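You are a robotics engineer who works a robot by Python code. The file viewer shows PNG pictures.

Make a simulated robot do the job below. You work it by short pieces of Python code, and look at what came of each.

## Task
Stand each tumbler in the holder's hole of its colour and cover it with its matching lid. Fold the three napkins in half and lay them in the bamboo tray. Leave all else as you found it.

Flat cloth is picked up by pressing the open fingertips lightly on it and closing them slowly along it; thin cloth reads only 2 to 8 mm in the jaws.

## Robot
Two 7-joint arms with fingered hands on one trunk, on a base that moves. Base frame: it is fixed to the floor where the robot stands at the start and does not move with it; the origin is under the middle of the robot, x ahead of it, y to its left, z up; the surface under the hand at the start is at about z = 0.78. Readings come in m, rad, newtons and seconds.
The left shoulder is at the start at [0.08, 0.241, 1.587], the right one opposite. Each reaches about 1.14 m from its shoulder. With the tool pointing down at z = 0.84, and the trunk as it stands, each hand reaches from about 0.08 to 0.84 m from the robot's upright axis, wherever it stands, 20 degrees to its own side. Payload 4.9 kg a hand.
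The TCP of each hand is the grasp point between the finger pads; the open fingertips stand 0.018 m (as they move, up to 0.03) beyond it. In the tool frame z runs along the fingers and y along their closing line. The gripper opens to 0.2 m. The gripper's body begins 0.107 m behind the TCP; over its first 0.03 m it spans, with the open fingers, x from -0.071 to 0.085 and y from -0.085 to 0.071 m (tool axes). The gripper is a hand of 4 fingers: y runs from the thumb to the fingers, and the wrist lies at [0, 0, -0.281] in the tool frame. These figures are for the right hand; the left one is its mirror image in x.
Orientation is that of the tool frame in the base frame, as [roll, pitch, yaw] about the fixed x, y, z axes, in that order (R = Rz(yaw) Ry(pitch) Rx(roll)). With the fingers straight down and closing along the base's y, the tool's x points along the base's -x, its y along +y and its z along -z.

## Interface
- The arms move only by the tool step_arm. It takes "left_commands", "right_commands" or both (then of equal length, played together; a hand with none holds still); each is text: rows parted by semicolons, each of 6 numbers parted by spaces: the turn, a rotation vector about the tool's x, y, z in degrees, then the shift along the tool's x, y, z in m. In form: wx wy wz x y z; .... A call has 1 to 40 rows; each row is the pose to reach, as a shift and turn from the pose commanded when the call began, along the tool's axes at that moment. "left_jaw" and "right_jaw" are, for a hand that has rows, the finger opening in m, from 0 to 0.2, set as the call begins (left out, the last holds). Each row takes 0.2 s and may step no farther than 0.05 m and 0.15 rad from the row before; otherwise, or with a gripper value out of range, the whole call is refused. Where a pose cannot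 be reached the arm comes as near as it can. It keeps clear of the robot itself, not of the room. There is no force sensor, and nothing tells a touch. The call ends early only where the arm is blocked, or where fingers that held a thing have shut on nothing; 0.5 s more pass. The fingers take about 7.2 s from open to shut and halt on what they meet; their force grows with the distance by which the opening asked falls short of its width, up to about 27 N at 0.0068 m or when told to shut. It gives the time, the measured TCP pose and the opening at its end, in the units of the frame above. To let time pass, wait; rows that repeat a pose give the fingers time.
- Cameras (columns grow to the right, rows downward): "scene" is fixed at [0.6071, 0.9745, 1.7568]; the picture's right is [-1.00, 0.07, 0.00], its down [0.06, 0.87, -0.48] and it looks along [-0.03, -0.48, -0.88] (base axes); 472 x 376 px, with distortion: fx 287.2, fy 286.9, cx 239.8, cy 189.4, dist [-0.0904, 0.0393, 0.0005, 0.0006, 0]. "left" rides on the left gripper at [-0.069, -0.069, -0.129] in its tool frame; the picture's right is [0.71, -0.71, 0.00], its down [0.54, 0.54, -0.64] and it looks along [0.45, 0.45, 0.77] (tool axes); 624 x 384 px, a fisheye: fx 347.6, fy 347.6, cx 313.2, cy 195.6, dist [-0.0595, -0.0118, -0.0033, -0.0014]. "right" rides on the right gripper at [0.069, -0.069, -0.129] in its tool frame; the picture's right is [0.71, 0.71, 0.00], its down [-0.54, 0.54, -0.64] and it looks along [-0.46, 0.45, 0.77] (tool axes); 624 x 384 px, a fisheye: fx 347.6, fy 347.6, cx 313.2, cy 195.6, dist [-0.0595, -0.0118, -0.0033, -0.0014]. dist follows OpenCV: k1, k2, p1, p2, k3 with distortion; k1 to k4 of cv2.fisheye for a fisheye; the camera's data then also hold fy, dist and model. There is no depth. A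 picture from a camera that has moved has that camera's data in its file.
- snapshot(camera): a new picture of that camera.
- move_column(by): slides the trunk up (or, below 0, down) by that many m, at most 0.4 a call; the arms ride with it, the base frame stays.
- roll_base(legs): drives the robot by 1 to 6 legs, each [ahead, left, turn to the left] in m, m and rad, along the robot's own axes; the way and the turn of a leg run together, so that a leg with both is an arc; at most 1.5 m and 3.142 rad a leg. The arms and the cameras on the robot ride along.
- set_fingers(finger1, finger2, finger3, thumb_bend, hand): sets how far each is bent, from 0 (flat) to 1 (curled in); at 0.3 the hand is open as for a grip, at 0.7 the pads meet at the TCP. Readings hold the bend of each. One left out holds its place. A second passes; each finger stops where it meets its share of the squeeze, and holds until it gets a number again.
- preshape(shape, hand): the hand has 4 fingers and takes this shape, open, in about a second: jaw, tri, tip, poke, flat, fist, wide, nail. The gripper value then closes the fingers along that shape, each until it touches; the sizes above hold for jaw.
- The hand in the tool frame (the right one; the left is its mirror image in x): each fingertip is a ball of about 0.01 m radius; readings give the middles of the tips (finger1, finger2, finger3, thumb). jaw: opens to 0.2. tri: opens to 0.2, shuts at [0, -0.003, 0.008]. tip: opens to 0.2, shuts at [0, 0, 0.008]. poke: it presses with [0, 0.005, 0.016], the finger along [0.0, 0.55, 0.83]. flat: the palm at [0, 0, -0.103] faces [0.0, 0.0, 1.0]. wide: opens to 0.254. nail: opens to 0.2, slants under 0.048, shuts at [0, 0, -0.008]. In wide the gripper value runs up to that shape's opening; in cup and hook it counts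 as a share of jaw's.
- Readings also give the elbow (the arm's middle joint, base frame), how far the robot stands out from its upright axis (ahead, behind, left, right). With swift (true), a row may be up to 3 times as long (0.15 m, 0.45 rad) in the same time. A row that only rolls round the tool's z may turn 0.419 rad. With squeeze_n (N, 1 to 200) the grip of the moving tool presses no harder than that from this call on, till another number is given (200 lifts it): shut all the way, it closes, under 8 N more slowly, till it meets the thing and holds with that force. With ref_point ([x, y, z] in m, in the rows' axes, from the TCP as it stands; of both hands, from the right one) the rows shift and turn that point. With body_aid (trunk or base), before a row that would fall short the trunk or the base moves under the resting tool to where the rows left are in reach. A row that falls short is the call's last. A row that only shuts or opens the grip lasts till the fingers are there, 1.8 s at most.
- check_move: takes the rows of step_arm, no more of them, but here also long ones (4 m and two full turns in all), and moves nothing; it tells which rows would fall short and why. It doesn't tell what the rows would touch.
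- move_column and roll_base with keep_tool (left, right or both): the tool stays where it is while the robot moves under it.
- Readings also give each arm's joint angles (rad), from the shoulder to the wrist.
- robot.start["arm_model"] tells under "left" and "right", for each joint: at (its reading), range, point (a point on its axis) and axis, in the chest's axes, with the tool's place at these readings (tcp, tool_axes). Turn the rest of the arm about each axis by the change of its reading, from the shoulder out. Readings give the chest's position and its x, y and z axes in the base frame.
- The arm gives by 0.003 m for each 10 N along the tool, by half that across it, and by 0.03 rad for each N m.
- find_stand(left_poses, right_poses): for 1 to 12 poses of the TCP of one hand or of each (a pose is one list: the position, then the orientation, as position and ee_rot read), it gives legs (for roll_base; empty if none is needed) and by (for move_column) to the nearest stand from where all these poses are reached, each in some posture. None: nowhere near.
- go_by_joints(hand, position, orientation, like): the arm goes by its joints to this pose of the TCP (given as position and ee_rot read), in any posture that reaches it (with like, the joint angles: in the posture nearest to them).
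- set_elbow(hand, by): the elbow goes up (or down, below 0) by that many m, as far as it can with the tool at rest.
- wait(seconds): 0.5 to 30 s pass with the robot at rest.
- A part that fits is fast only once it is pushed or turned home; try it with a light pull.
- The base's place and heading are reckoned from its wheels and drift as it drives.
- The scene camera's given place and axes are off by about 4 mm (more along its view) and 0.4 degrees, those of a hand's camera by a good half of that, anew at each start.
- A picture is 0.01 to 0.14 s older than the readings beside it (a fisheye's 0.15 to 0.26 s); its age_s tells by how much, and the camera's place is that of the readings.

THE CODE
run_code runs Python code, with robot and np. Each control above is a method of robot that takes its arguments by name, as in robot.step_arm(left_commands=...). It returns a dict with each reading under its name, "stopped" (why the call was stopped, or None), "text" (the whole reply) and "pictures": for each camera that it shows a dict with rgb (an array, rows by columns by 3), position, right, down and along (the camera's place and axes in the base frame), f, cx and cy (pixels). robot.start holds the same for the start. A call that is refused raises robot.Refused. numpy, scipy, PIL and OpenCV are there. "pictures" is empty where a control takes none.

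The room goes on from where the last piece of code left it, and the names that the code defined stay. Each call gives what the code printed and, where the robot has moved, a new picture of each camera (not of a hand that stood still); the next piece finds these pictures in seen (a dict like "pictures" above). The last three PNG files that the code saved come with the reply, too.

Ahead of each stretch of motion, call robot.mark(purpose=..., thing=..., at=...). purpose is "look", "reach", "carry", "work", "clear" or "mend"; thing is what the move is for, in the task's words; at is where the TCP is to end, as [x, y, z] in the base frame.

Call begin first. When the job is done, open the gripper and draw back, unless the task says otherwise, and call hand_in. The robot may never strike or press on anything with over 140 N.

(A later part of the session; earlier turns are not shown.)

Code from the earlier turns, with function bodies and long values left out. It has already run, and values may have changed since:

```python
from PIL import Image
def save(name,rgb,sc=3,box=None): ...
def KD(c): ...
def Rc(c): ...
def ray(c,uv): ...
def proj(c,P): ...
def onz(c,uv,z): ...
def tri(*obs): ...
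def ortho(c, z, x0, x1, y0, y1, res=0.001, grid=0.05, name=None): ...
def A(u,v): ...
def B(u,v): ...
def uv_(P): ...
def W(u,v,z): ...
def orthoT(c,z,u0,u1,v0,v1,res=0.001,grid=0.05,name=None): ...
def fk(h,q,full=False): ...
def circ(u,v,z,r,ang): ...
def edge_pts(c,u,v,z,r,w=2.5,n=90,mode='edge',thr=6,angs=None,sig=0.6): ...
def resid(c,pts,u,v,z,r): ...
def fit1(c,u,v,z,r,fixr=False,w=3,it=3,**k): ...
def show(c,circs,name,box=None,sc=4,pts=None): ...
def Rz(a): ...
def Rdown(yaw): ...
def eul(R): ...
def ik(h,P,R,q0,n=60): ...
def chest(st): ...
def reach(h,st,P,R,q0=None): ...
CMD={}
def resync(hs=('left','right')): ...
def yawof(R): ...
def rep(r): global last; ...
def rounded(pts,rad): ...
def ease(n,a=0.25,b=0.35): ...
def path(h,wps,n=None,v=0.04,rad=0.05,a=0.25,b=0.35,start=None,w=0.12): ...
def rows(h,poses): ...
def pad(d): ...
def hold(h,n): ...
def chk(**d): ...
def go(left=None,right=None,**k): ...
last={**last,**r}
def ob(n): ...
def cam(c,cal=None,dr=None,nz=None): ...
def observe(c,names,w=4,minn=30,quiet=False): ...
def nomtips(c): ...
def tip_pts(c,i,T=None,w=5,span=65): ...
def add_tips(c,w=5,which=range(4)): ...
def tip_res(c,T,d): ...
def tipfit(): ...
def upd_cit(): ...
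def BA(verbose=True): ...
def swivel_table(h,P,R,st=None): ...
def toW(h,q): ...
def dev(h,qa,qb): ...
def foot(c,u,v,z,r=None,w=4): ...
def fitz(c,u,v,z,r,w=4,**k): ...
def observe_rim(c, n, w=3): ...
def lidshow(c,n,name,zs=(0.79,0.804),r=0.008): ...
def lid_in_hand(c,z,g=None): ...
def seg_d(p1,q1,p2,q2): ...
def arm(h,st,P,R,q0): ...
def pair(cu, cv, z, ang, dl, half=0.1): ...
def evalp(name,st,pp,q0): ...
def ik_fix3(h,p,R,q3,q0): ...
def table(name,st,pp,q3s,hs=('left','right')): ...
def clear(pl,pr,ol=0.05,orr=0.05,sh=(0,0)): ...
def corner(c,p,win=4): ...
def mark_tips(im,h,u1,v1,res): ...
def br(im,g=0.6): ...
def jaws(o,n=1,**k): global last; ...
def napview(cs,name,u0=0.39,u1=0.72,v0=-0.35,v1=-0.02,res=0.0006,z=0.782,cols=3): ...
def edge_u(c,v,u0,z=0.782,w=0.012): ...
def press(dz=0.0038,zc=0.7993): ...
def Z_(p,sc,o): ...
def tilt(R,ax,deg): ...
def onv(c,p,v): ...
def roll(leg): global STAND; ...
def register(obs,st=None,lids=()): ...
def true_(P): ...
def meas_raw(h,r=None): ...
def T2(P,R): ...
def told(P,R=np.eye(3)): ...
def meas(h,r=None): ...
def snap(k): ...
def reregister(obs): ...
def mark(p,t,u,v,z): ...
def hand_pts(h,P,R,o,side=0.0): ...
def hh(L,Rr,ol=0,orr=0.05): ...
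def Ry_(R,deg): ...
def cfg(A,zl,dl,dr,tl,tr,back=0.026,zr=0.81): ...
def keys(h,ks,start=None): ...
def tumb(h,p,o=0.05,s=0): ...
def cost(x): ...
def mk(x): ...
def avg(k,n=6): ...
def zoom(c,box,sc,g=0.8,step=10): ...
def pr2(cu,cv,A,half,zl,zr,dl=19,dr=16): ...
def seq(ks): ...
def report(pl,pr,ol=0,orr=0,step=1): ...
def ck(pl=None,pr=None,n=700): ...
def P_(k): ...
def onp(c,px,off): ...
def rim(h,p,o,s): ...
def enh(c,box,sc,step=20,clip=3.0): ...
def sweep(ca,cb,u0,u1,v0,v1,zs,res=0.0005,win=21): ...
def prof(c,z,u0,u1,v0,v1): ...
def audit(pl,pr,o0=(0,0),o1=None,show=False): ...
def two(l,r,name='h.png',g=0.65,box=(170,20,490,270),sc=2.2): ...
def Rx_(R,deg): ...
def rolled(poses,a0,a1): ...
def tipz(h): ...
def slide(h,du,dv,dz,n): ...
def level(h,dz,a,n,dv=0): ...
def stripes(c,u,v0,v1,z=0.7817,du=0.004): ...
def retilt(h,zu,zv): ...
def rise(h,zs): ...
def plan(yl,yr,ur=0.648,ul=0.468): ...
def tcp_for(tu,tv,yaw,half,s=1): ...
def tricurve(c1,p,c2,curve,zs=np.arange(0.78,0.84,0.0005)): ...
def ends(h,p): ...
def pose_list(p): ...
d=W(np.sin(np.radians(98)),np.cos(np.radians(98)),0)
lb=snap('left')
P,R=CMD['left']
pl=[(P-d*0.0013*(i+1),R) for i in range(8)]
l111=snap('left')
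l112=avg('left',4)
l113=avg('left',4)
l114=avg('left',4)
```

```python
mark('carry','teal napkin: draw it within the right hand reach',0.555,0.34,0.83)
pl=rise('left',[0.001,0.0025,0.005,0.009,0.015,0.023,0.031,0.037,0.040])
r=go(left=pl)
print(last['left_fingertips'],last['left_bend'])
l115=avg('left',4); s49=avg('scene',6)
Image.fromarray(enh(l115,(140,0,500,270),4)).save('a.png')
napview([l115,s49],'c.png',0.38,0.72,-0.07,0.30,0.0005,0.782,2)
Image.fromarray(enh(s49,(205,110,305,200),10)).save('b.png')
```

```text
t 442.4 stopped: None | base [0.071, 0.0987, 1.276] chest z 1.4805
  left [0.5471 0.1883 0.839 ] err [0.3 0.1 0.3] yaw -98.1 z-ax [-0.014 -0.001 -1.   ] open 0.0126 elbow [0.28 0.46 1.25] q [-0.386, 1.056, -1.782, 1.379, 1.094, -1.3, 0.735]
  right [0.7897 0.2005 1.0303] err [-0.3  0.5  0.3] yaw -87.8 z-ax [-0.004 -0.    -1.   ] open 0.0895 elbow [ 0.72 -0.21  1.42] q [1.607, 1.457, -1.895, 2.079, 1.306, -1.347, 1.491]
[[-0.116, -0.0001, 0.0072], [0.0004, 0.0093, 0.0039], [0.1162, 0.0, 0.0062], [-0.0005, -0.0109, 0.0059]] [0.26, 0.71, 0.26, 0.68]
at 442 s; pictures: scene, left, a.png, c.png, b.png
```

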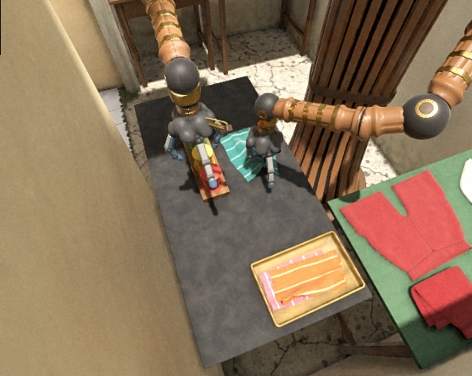

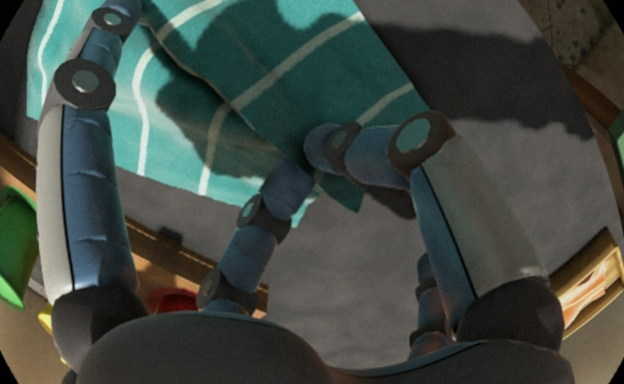

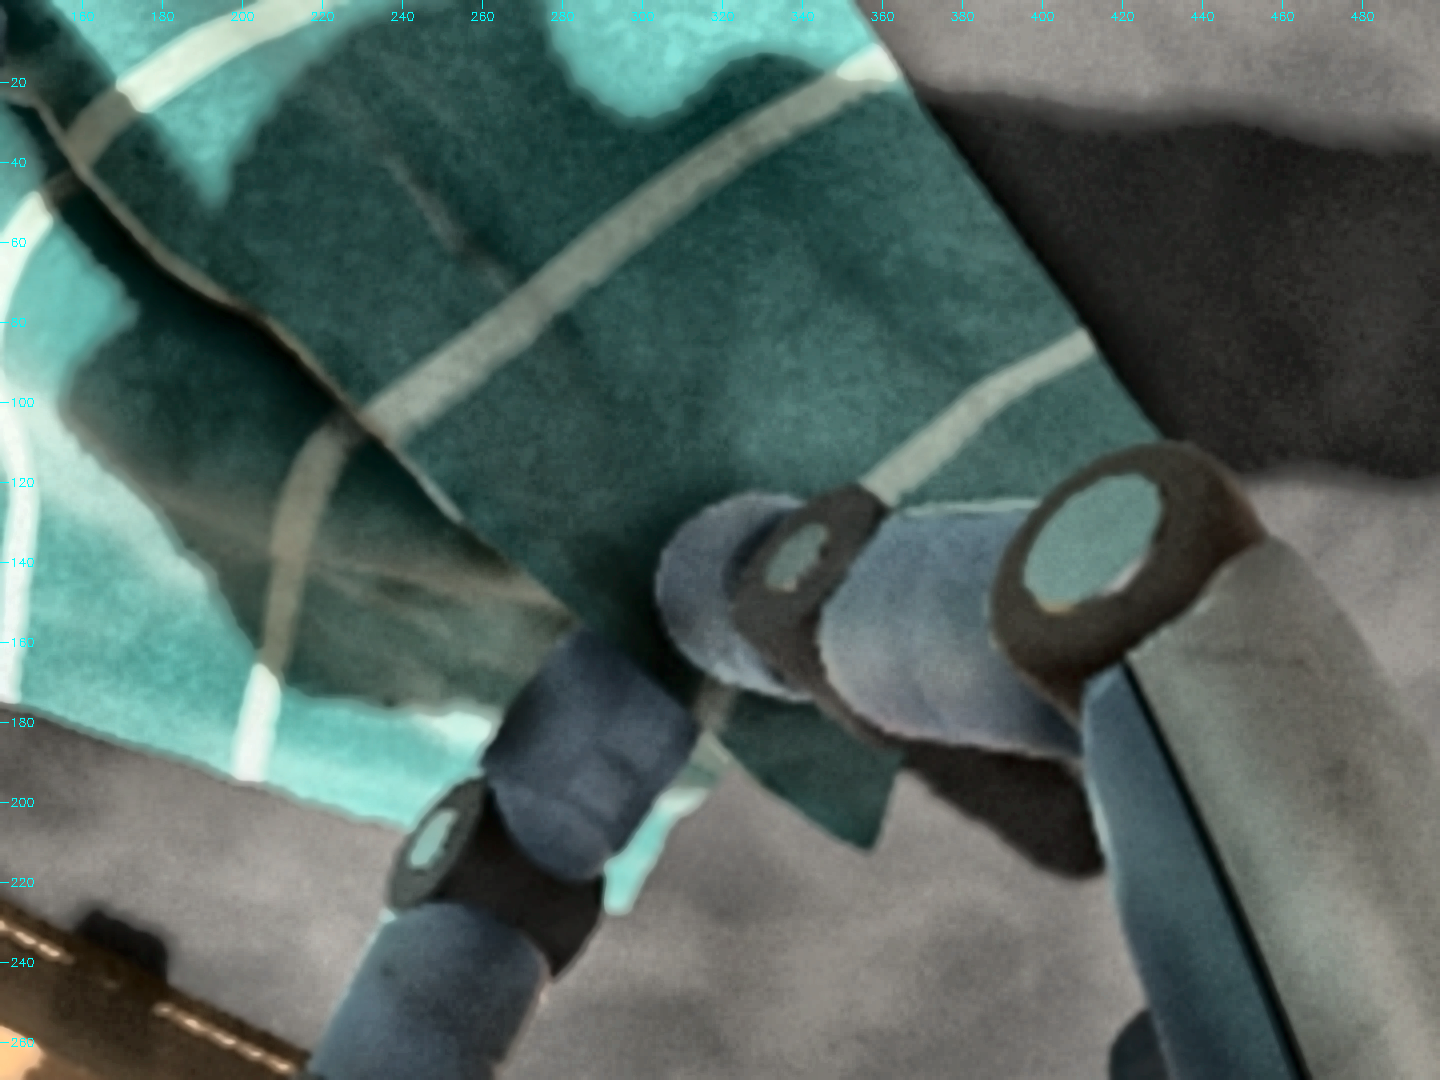

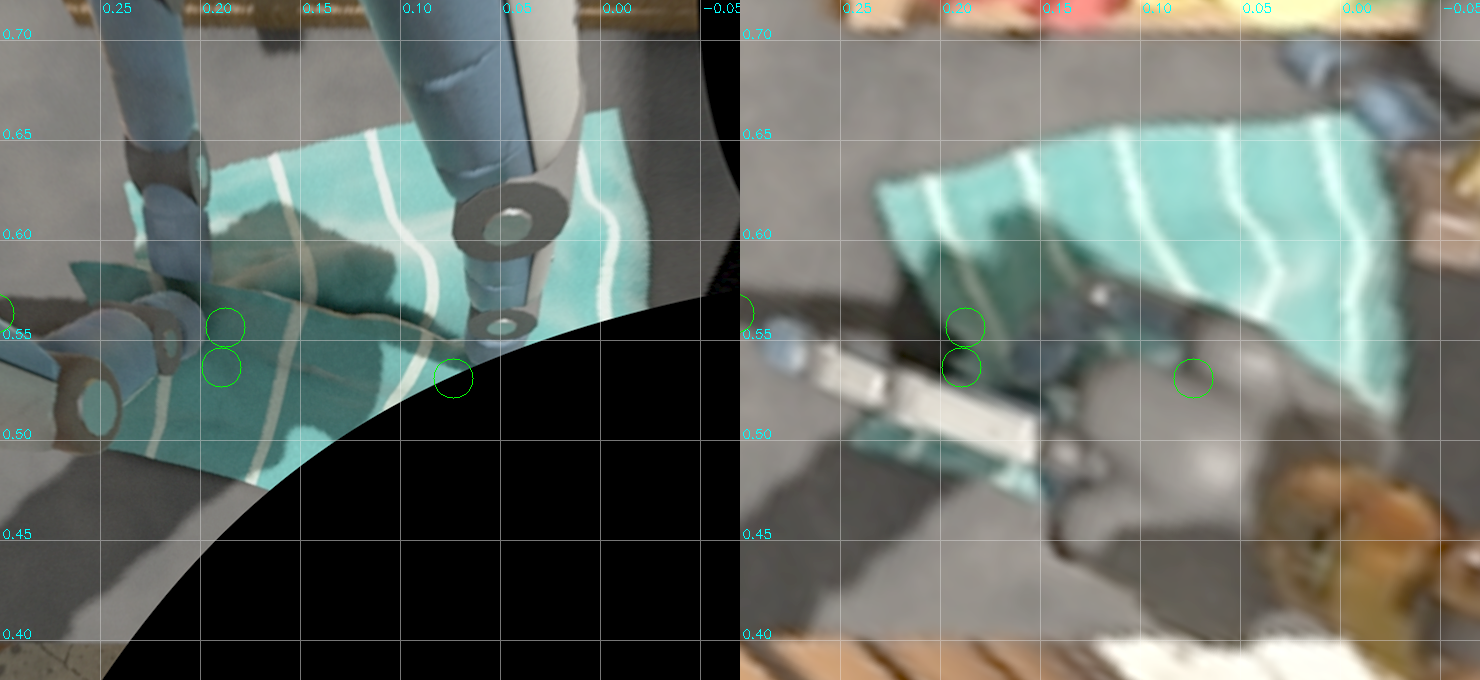

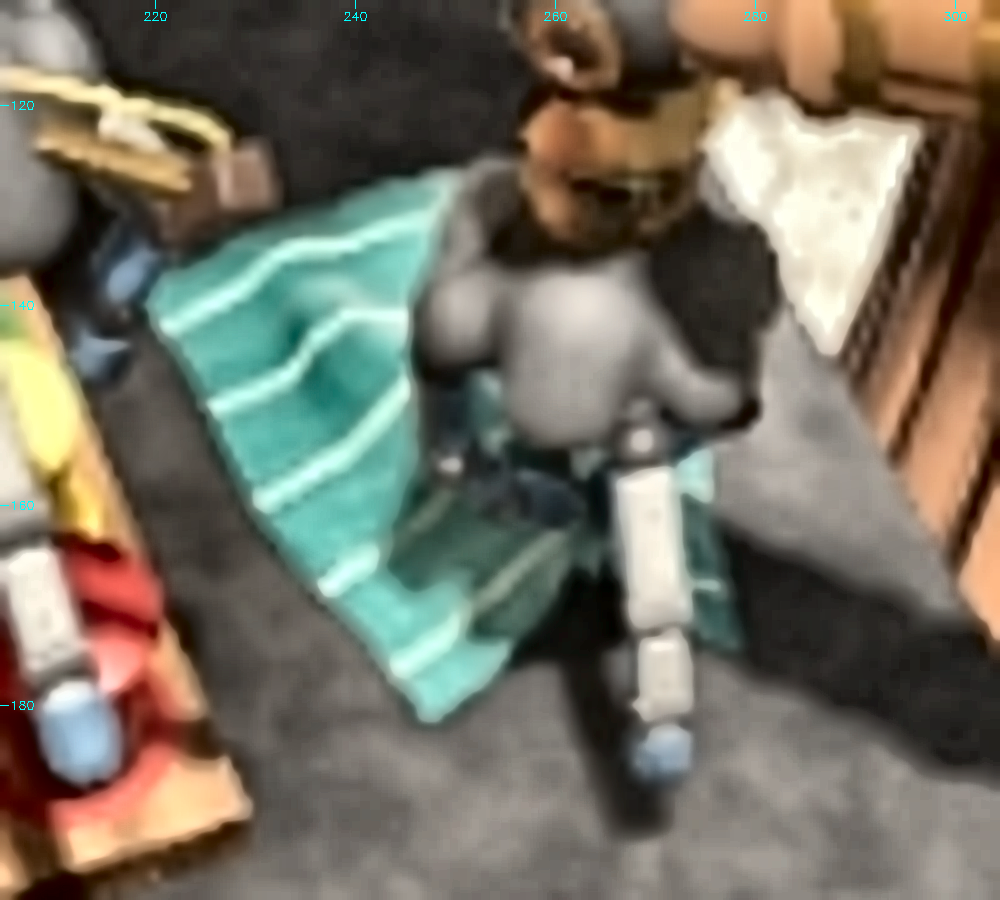

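```python
l115=avg('left',8); s49=avg('scene',12)
Image.fromarray(enh(s49,(235,145,290,190),22,step=5)).save('b.png')
Image.fromarray(enh(l115,(260,150,380,240),10,step=10)).save('a.png')
cs,cl=cam(s49),cam(l115)
for n,a_,b_ in(('far corner',(296,228),(247.3,181.5)),('stripe2 far end',(201,194),(236.5,168.5))):
    P,e=tri((cl,a_),(cs,b_)); print(n,np.round(uv_(P),4),e)
print('near corner (scene)',np.round(uv_(onz(cs,(278.3,174.3),0.782)),4),'stripe1 near end L',np.round(uv_(onz(cl,(412,84),0.782)),4),'stripe2',np.round(uv_(onz(cl,(362,15),0.782)),4))
```

```text
far corner [0.6266 0.2351 0.7865] [2.2, 2.2]
stripe2 far end [0.644  0.1616 0.7824] [2.5, 2.5]
near corner (scene) [0.4987 0.2438 0.782 ] stripe1 near end L [0.4916 0.2253 0.782 ] stripe2 [0.4787 0.1752 0.782 ]
at 442 s; pictures: b.png, a.png
```

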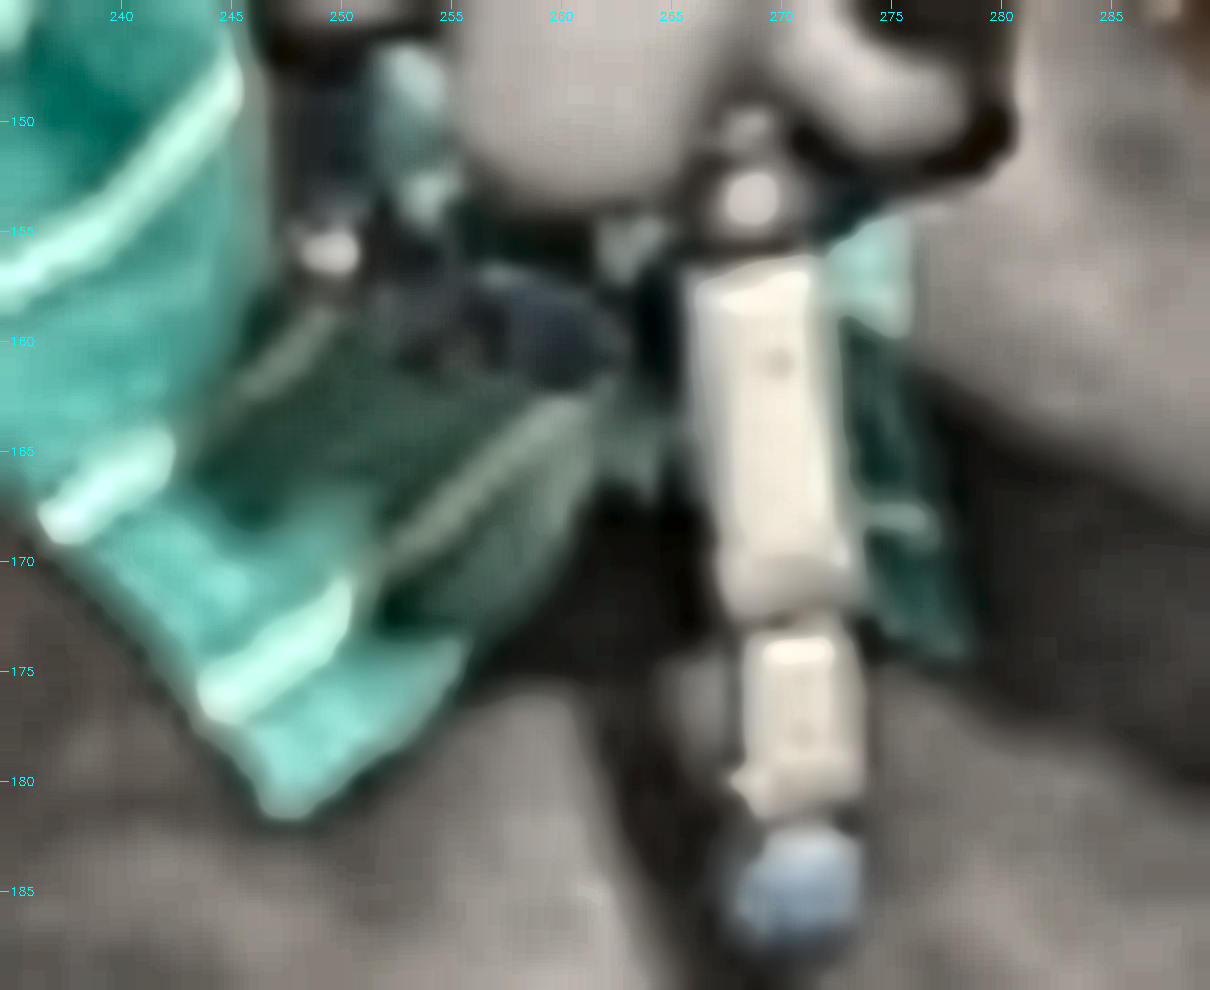

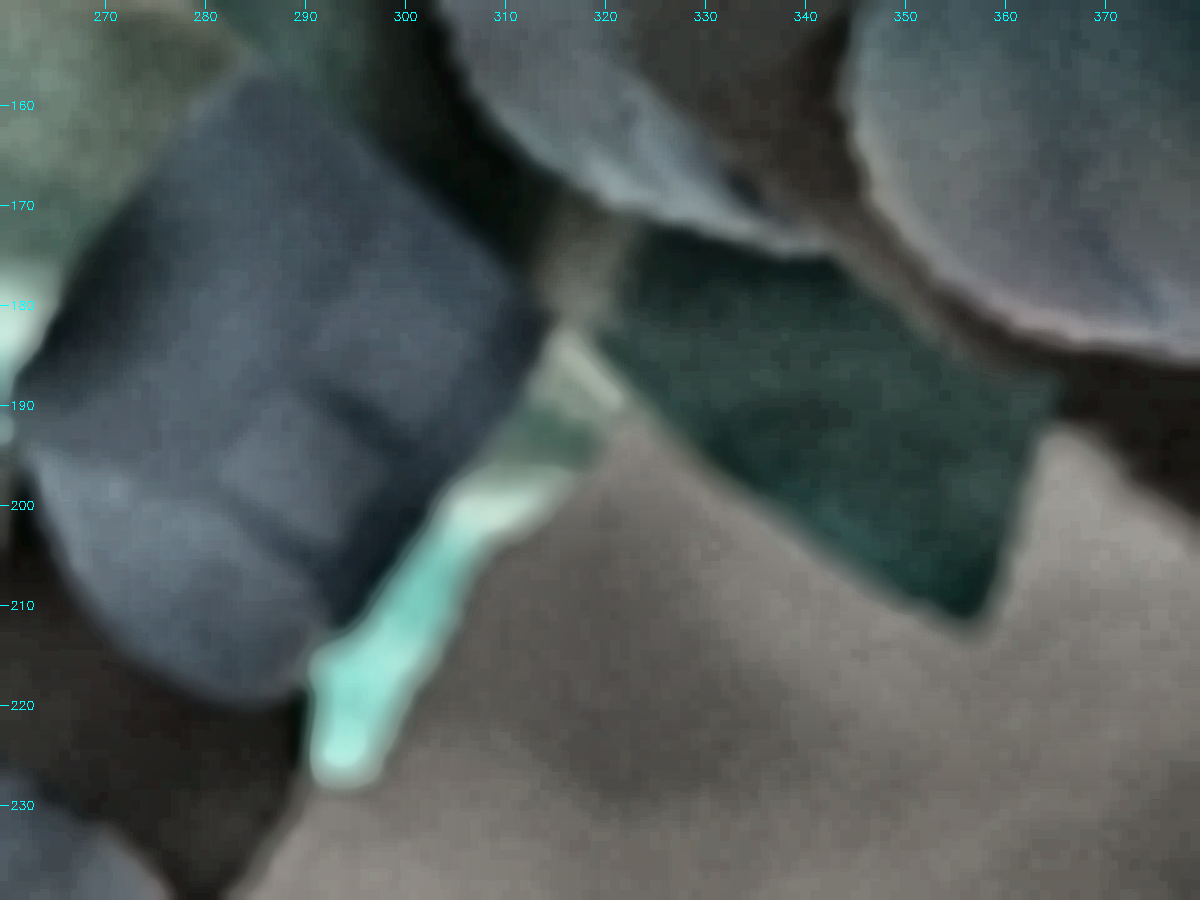

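```python
pl=keys('left',[(5,0.550,0.240,0.838,-102,0),(12,0.556,0.350,0.830,-120,0),(20,0.556,0.350,0.822,-123,0)])
pr=keys('right',[(5,0.785,0.150,1.030,-89,0),(11,0.700,0.110,0.990,-92,0),(16,0.575,0.135,0.900,-93,0),(20,0.548,0.155,0.850,-93,0)])
a=audit(pl,pr,(0,0.09),(0,0.07),show=True); ck(pl,pr,800)
```

```text
[[0.087 0.198 0.297 0.097 0.309]
 [0.088 0.189 0.303 0.097 0.309]
 [0.091 0.178 0.312 0.097 0.309]
 [0.092 0.165 0.321 0.097 0.312]
 [0.091 0.152 0.328 0.098 0.317]
 [0.09  0.138 0.333 0.096 0.319]
 [0.089 0.121 0.336 0.092 0.32 ]
 [0.09  0.103 0.338 0.085 0.321]
 [0.095 0.087 0.338 0.077 0.322]
 [0.099 0.073 0.337 0.067 0.322]
 [0.098 0.064 0.333 0.057 0.319]
 [0.078 0.061 0.324 0.044 0.305]
 [0.052 0.061 0.31  0.037 0.282]
 [0.03  0.061 0.295 0.05  0.26 ]
 [0.019 0.061 0.28  0.063 0.241]
 [0.019 0.062 0.268 0.068 0.229]
 [0.021 0.062 0.257 0.071 0.218]
 [0.024 0.062 0.246 0.078 0.207]
 [0.019 0.062 0.238 0.085 0.2  ]
 [0.017 0.062 0.235 0.087 0.197]]
min hands 0.017(20) rimL 0.061(12) rimR 0.235(20) tumblers 0.037(13) | spacing 0.197..0.322
check: every row is in reach
at 442 s; pictures: scene
```

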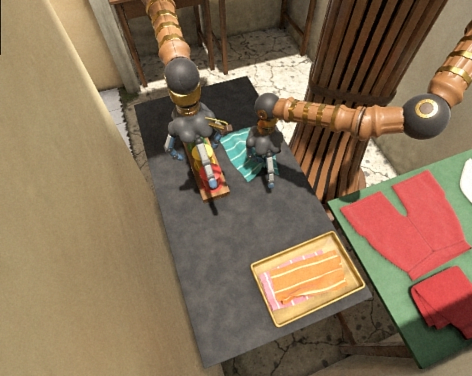

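```python
r=go(left=pl,right=pr,right_jaw=0.07)
print(last['left_fingertips'])
l116=avg('left',4); r107=avg('right',4); s50=avg('scene',6)
napview([l116,r107,s50],'c.png',0.38,0.72,0.08,0.44,0.0006,0.782,3)
Image.fromarray(enh(r107,(100,0,520,290),3)).save('a.png')
```

```text
t 446.8 stopped: None | base [0.071, 0.0987, 1.276] chest z 1.4811
  left [0.5558 0.3496 0.8221] err [-0.2 -0.4  0.1] yaw -122.9 z-ax [-0.  0. -1.] open 0.0126 elbow [0.24 0.54 1.28] q [-0.176, 1.126, -1.894, 1.326, 1.182, -1.176, 0.07]
  right [0.5469 0.1543 0.8507] err [-1.1 -0.7  0.7] yaw -92.6 z-ax [ 0.002 -0.    -1.   ] open 0.0697 elbow [ 0.67 -0.22  1.29] q [1.656, 1.204, -2.482, 2.309, 0.639, -1.264, 2.047]
[[-0.116, -0.0001, 0.0072], [0.0004, 0.0093, 0.0039], [0.1162, 0.0, 0.0062], [-0.0005, -0.0109, 0.0059]]
at 447 s; pictures: scene, right, left, c.png, a.png
```

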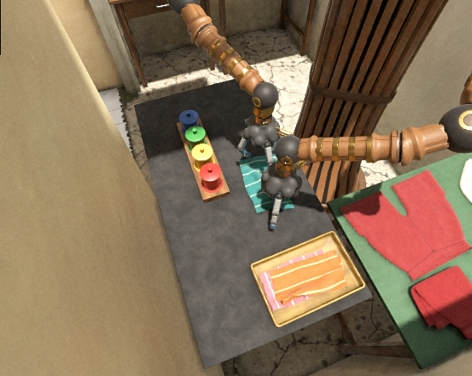

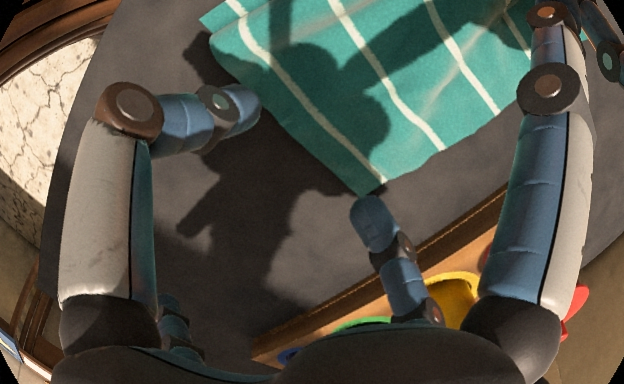

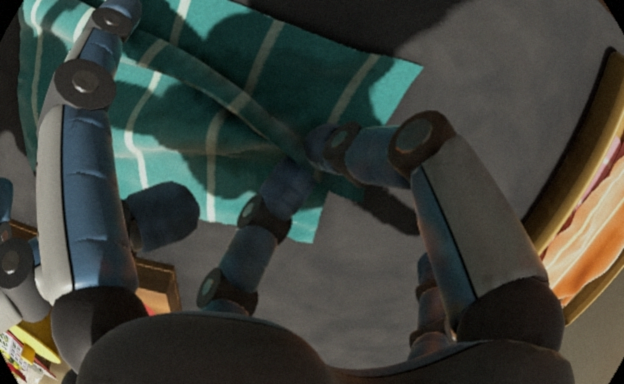

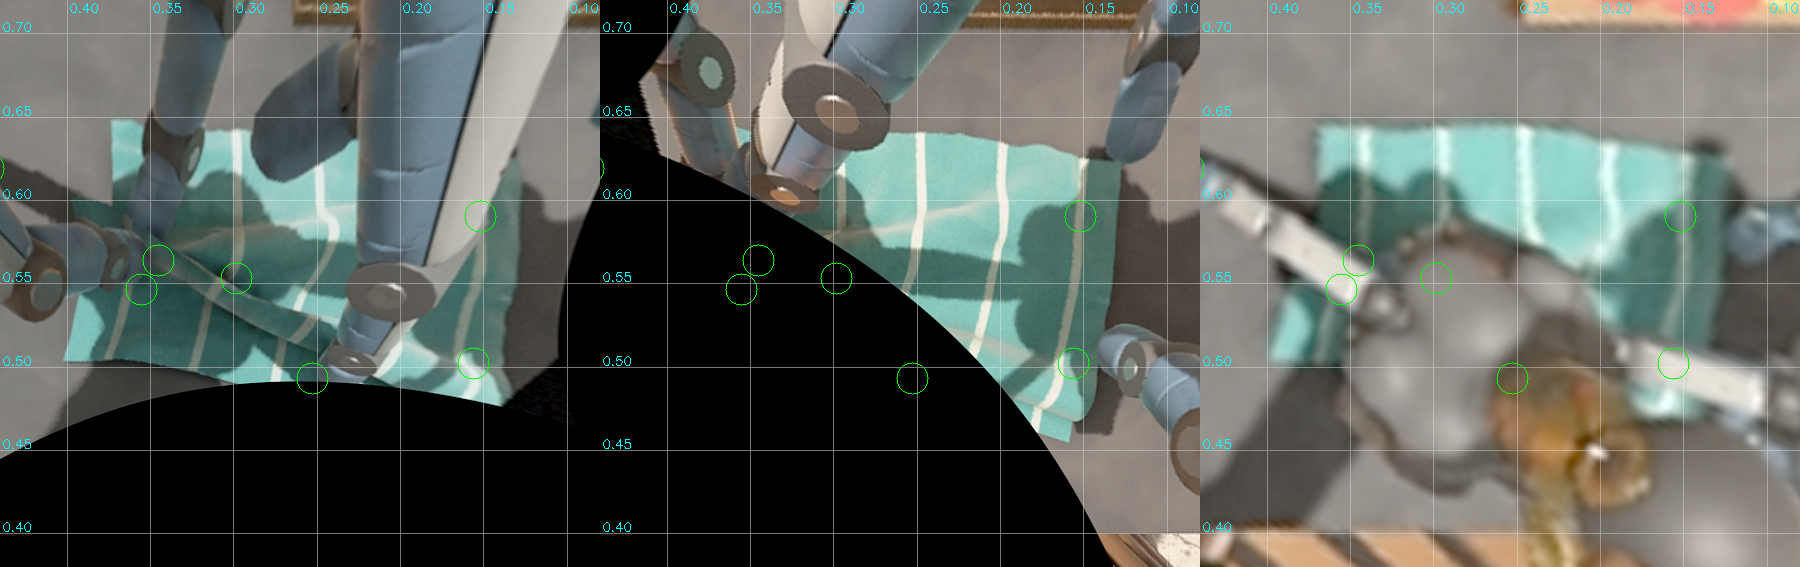

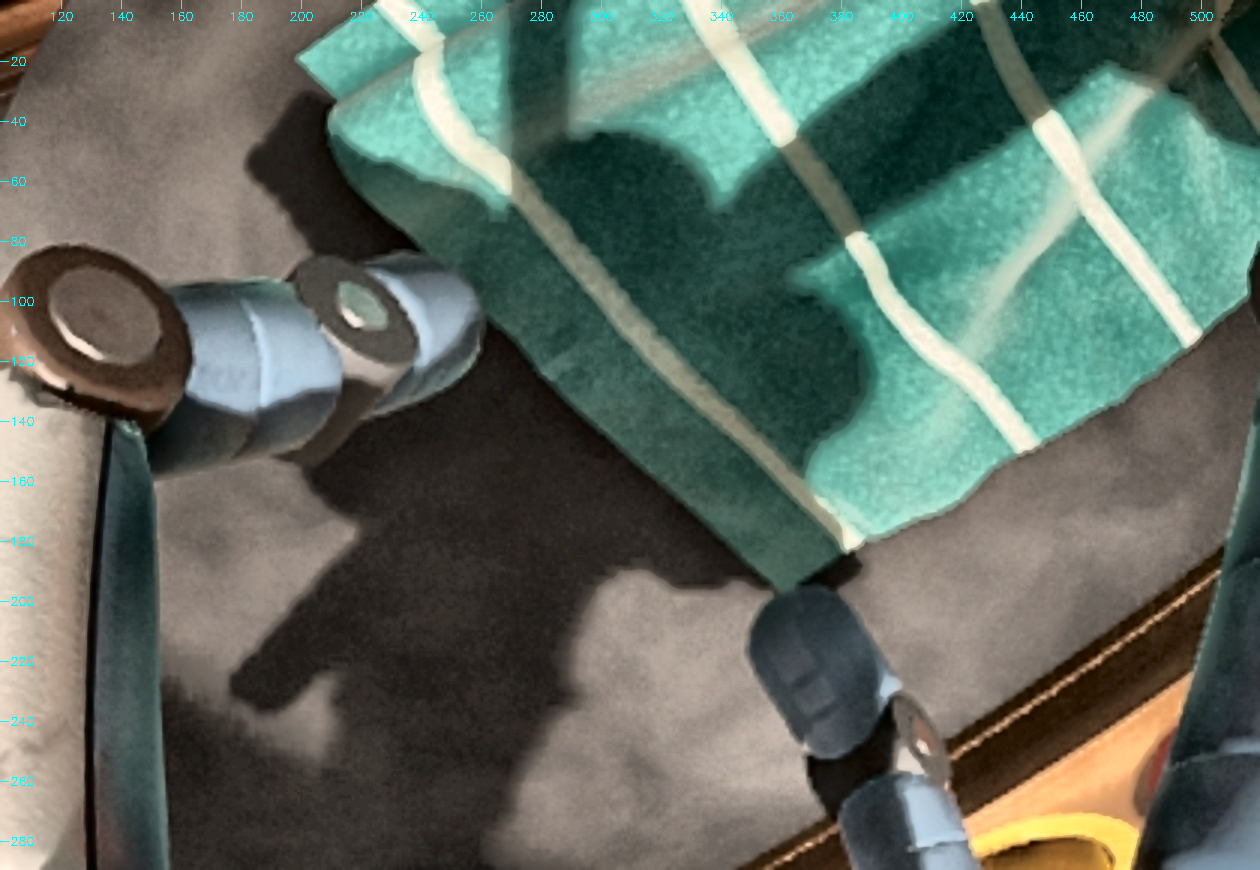

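```python
l116=avg('left',8); r107=avg('right',8); s50=avg('scene',10)
Image.fromarray(enh(l116,(0,0,200,190),6,step=10)).save('a.png')
Image.fromarray(enh(s50,(232,145,290,195),20,step=5)).save('b.png')
Image.fromarray(enh(r107,(180,0,400,140),6,step=10)).save('c.png')
print(np.round(uv_(cam(l116)['position']),3),np.round(uv_(cam(r107)['position']),3))
```

```text
[0.462 0.334 0.952] [0.482 0.226 0.98 ]
at 447 s; pictures: a.png, b.png, c.png
```

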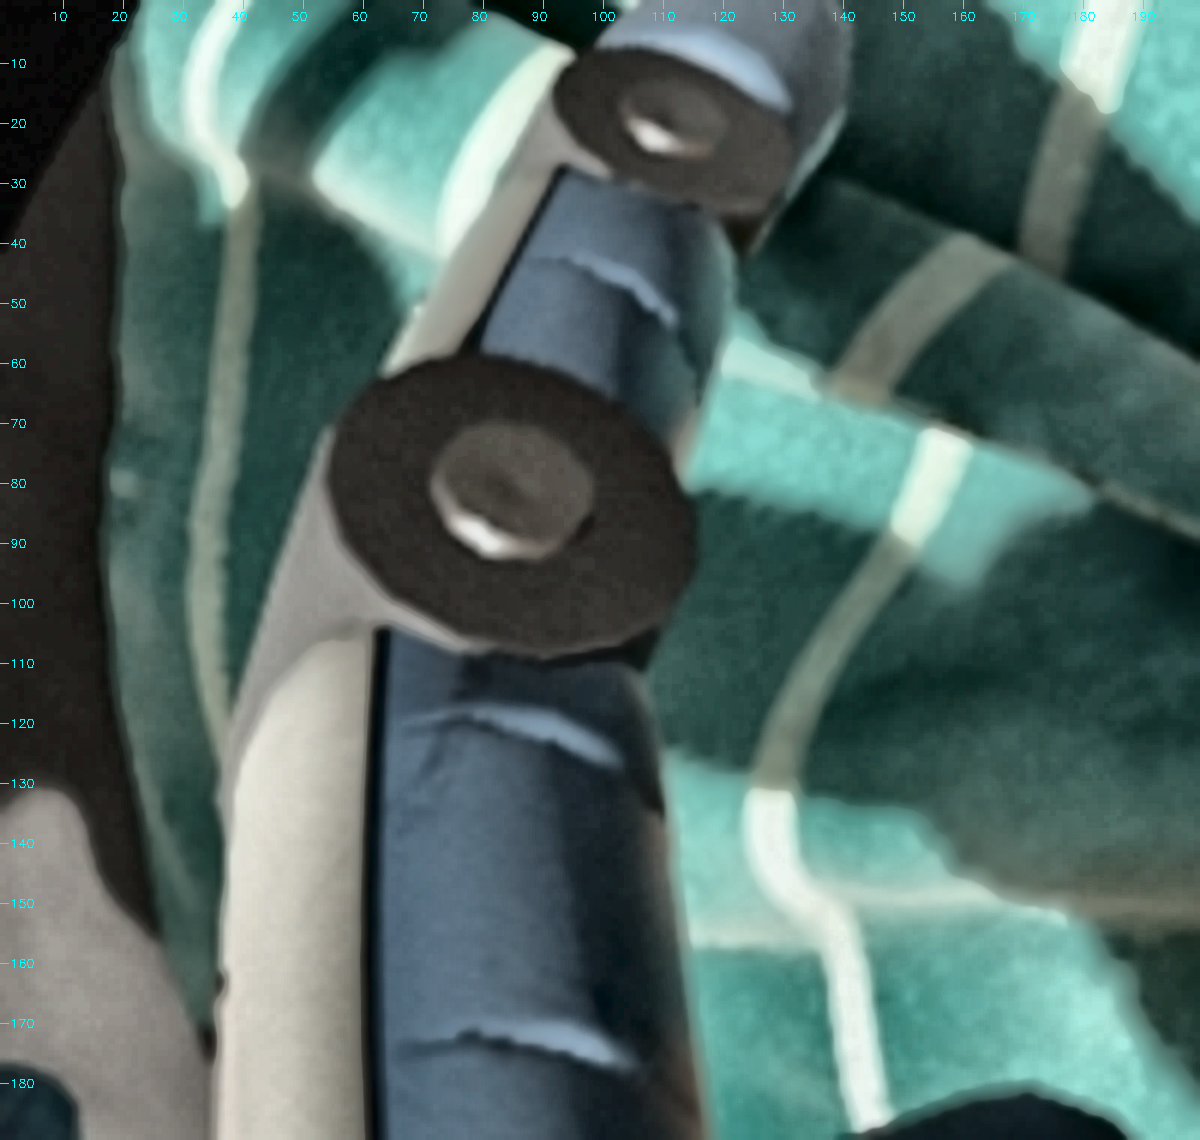

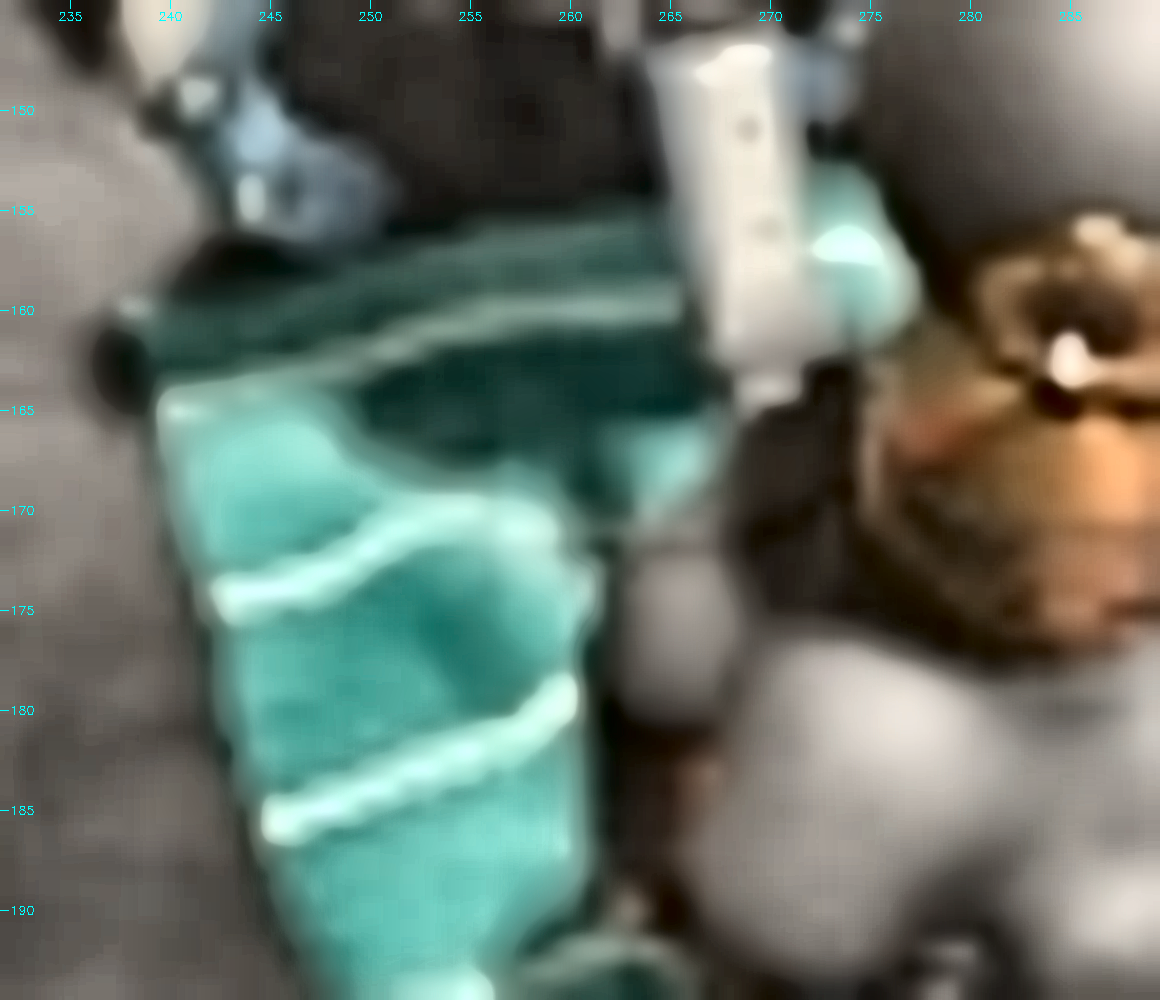

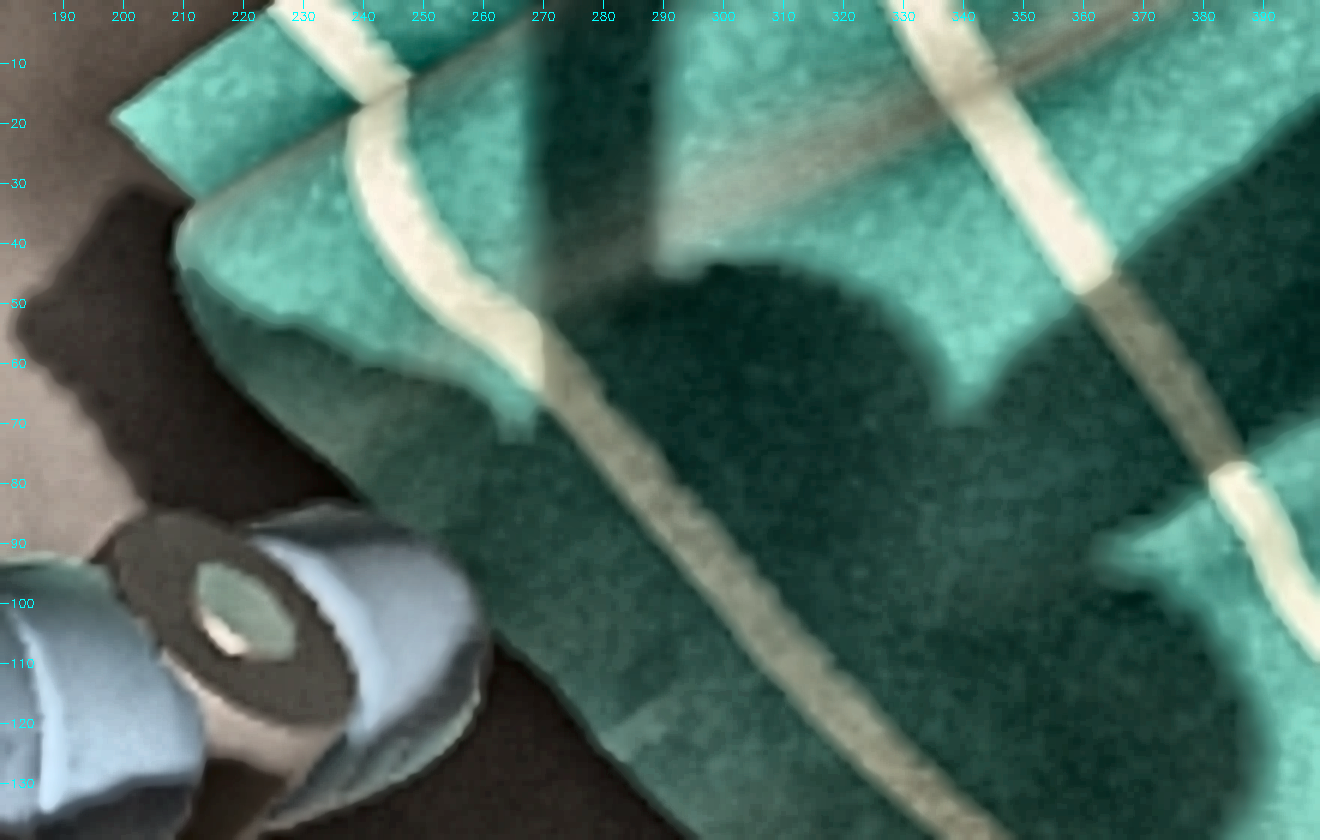

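```python
cr,cl,cs=cam(r107),cam(l116),cam(s50)
curveL=[(37,3),(33.5,10),(33,18),(36,25),(39,31),(39.5,40),(38,60),(35.5,80),(33.5,95),(35,110),(37.5,125)]
for p in((243,17),(243,28),(247,38),(254,47),(265,55),(275,66),(290,85),(310,108),(330,130),(350,150),(383,181)):
    print(p,tricurve(cr,p,cl,curveL),tricurve(cr,p,cs,[(240,165),(245,163.7),(250,162.2),(255,160.5),(260,159.8),(265,159.7),(272,157),(275.5,156.7)]))
```

```text
(243, 17) (array([0.4786, 0.182 , 0.8045]), [2.0, 2.0]) (array([0.4796, 0.1781, 0.8037]), [4.3, 4.3])
(243, 28) (array([0.481 , 0.1748, 0.797 ]), [0.5, 0.5]) (array([0.4813, 0.1755, 0.8033]), [1.2, 1.2])
(247, 38) (array([0.4859, 0.1714, 0.7968]), [0.1, 0.1]) (array([0.4858, 0.1733, 0.8031]), [0.0, 0.0])
(254, 47) (array([0.4925, 0.1688, 0.7938]), [0.0, 0.0]) (array([0.492 , 0.1715, 0.8027]), [0.1, 0.1])
(265, 55) (array([0.501 , 0.1668, 0.787 ]), [0.0, 0.0]) (array([0.499 , 0.1729, 0.8067]), [0.0, 0.0])
(275, 66) (array([0.5108, 0.1632, 0.7806]), [0.1, 0.1]) (array([0.5083, 0.1688, 0.7985]), [0.0, 0.0])
(290, 85) (array([0.5264, 0.1586, 0.7779]), [0.1, 0.1]) (array([0.5246, 0.1615, 0.7863]), [0.1, 0.1])
(310, 108) (array([0.5454, 0.1563, 0.7818]), [0.0, 0.0]) (array([0.5422, 0.1598, 0.792 ]), [0.1, 0.1])
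(330, 130) (array([0.5651, 0.1537, 0.7831]), [0.1, 0.1]) (array([0.5603, 0.158 , 0.7949]), [0.0, 0.0])
(350, 150) (array([0.5836, 0.1508, 0.781 ]), [3.1, 3.1]) (array([0.5829, 0.1538, 0.7887]), [0.0, 0.0])
(383, 181) (array([0.5874, 0.1617, 0.8018]), [17.9, 17.9]) (array([0.6202, 0.1513, 0.7867]), [0.0, 0.0])
at 447 s; pictures: none, as the robot has not moved
```

```python
l117=avg('left',4); r108=avg('right',6); s51=avg('scene',6)
rep({})
Image.fromarray(np.hstack([br(l117['rgb']),br(r108['rgb'])])).save('a.png')
napview([s51,r108,l117],'b.png',0.38,0.78,0.05,0.45,0.0008)
Image.fromarray(s51['rgb']).resize((944,752),Image.BICUBIC).save('c.png')
```

```text
t None stopped: None | base [0.071, 0.0987, 1.276] chest z 1.4811
  left [0.5558 0.3496 0.8221] err [-0.2 -0.4  0.1] yaw -122.9 z-ax [-0.  0. -1.] open 0.0126 elbow [0.24 0.54 1.28] q [-0.176, 1.126, -1.894, 1.326, 1.182, -1.176, 0.07]
  right [0.5469 0.1543 0.8507] err [-1.1 -0.7  0.7] yaw -92.6 z-ax [ 0.002 -0.    -1.   ] open 0.0697 elbow [ 0.67 -0.22  1.29] q [1.656, 1.204, -2.482, 2.309, 0.639, -1.264, 2.047]
at 447 s; pictures: a.png, b.png, c.png
```

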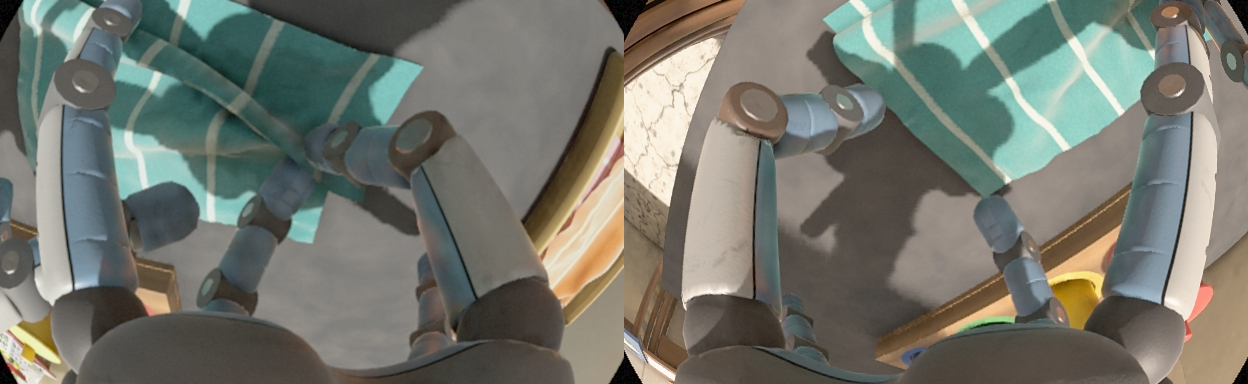

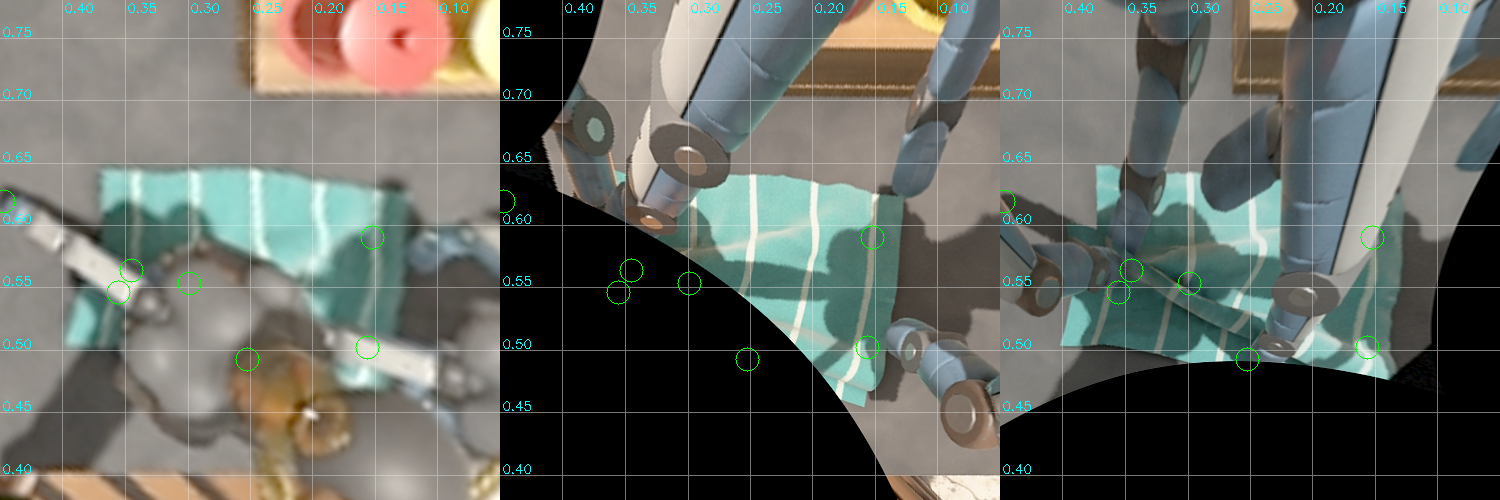

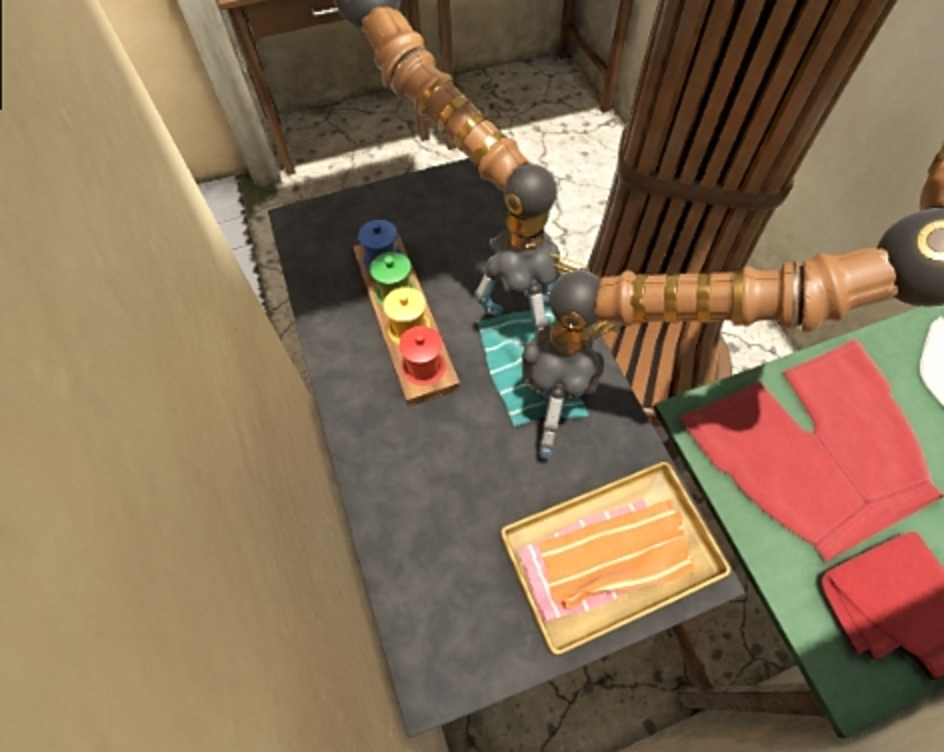

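```python
Image.fromarray(enh(r108,(170,0,560,230),3)).save('a.png')
Image.fromarray(enh(l117,(10,0,440,260),3)).save('b.png')
print(last['left_fingertips'],last['right_fingertips'])
print({k:v for k,v in last.items() if k not in('pictures','text')})
```

```text
[[-0.116, -0.0001, 0.0072], [0.0004, 0.0093, 0.0039], [0.1162, 0.0, 0.0062], [-0.0005, -0.0109, 0.0059]] [[0.1442, -0.0004, -0.011], [-0.0006, 0.0431, 0.0076], [-0.1453, -0.0008, -0.013], [-0.0002, -0.045, 0.0078]]
{'stopped': None, 'clock': 446.8, 'left_position': [0.4425, 0.4868, 0.8221], 'left_ee_rot': [3.142, 0.0, 1.264], 'left_opening': 0.0126, 'left_shape': 'tip', 'left_bend': [0.26, 0.71, 0.26, 0.68], 'left_fingertips': [[-0.116, -0.0001, 0.0072], [0.0004, 0.0093, 0.0039], [0.1162, 0.0, 0.0062], [-0.0005, -0.0109, 0.0059]], 'left_joint angles': [-0.176, 1.126, -1.894, 1.326, 1.182, -1.176, 0.07], 'left_elbow': [0.075, 0.586, 1.277], 'right_position': [0.4854, 0.2961, 0.8507], 'right_ee_rot': [3.14, 0.0, 1.792], 'right_opening': 0.0697, 'right_shape': 'tip', 'right_bend': [0.0, 0.56, 0.0, 0.56], 'right_fingertips': [[0.1442, -0.0004, -0.011], [-0.0006, 0.0431, 0.0076], [-0.1453, -0.0008, -0.013], [-0.0002, -0.045, 0.0078]], 'right_joint angles': [1.656, 1.204, -2.482, 2.309, 0.639, -1.264, 2.047], 'right_elbow': [0.708, -0.016, 1.29], 'trunk travel left (down, up)': [-0.499, 0.341], 'robot x, y, heading': [0.071, 0.0987, 1.276], 'stands out': [0.6, 0.3, 0.33, 0.74], 'chest position': [0.0728, 0.1059, 1.4811], 'chest axes': [[0.2888, 0.9574, -0.003], [-0.9574, 0.2888, 0.0027], [0.0035, 0.002, 1.0]], 'arm_model': {'left': {'at': [-0.49812, 0.65048, 1.70135, 1.82823, -0.64856, -1.69594, 0.23859], 'range': [[-1.8675, 1.8675], [-1.15192, 2.16421], [-2.56563, 2.56563], [0.03491, 2.56563], [-2.86234, 2.86234], [-2.00713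, 2.00713], [-3.00197, 3.00197]], 'point': [[0.074, 0.2381, 0.1111], [0.0744, 0.2383, 0.0008], [0.1461, 0.1997, -0.1058], [0.3294, 0.1476, -0.3576], [0.3858, 0.2731, -0.3732], [0.4515, 0.5436, -0.337], [0.4519, 0.5438, -0.407]], 'axis': [[-0.0036, -0.0017, 1.0], [-0.4777, -0.8785, -0.0032], [-0.5349, 0.288, 0.7943], [0.7532, -0.2635, 0.6027], [-0.2341, -0.9636, -0.1287], [0.9716, -0.2367, 0.0046], [-0.0055, -0.0028, 1.0]], 'slides': [False, False, False, False, False, False, False], 'tcp': [0.453, 0.5444, -0.6177], 'tool_axes': [[-1.0, 0.0003, -0.0055], [0.0003, 1.0, 0.0028], [0.0055, 0.0028, -1.0]]}, 'right': {'at': [-1.23552, 0.51191, 0.95382, 1.66731, -0.44401, -1.94308, -1.39557], 'range': [[-1.8675, 1.8675], [-1.15192, 2.16421], [-2.56563, 2.56563], [0.03491, 2.56563], [-2.86234, 2.86234], [-2.00713, 2.00713], [-3.00197, 3.00197]], 'point': [[0.074, -0.2438, 0.1103], [0.0744, -0.2436, 0.0], [0.0964, -0.1813, -0.1168], [0.1865, -0.0275, -0.3774], [0.3179, 0.0139, -0.3633], [0.5747, 0.0593, -0.2595], [0.5752, 0.0594, -0.3295]], 'axis': [[0.0036, 0.0017, -1.0], [0.9443, -0.329, 0.0028], [0.1643, 0.464, -0.8704], [0.3139, -0.8612, -0.3999], [0.915, 0.1619, 0.3696], [0.1745, -0.9847, -0.0008], [0.0061, 0.0019, -1.0]], 'slides': [False, False, False, False, False, False, False], 'tcp': [0.5765, 0.0598, -0.5402], 'tool_axes': [[-1.0, -0.0002, -0.0061], [-0.0002, 1.0, 0.0019], [0.0061, 0.0019, -1.0]]}}, "left joints allow a turn about the tool's z of": [3.142, -3.316], "right joints allow a turn about the tool's z of": [1.047, -5.236], 'right hand out of reach, approached as far as the arm can': 'row 1', 'left hand out of reach, approached as far as the arm can': 'row 1', 'stopped in row 1 (right hand)': 'the held thing left the tool; the commanded pose is now the measured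 one', 'stopped in row 1 (left hand)': 'the held thing left the tool; the commanded pose is now the measured one', 'stopped in row 4 (left hand)': 'the held thing left the tool; the commanded pose is now the measured one', 'stopped in row 11 (left hand)': 'the held thing left the tool; the commanded pose is now the measured one', 'stopped in row 3 (left hand)': 'the held thing left the tool; the commanded pose is now the measured one'}
at 447 s; pictures: a.png, b.png
```

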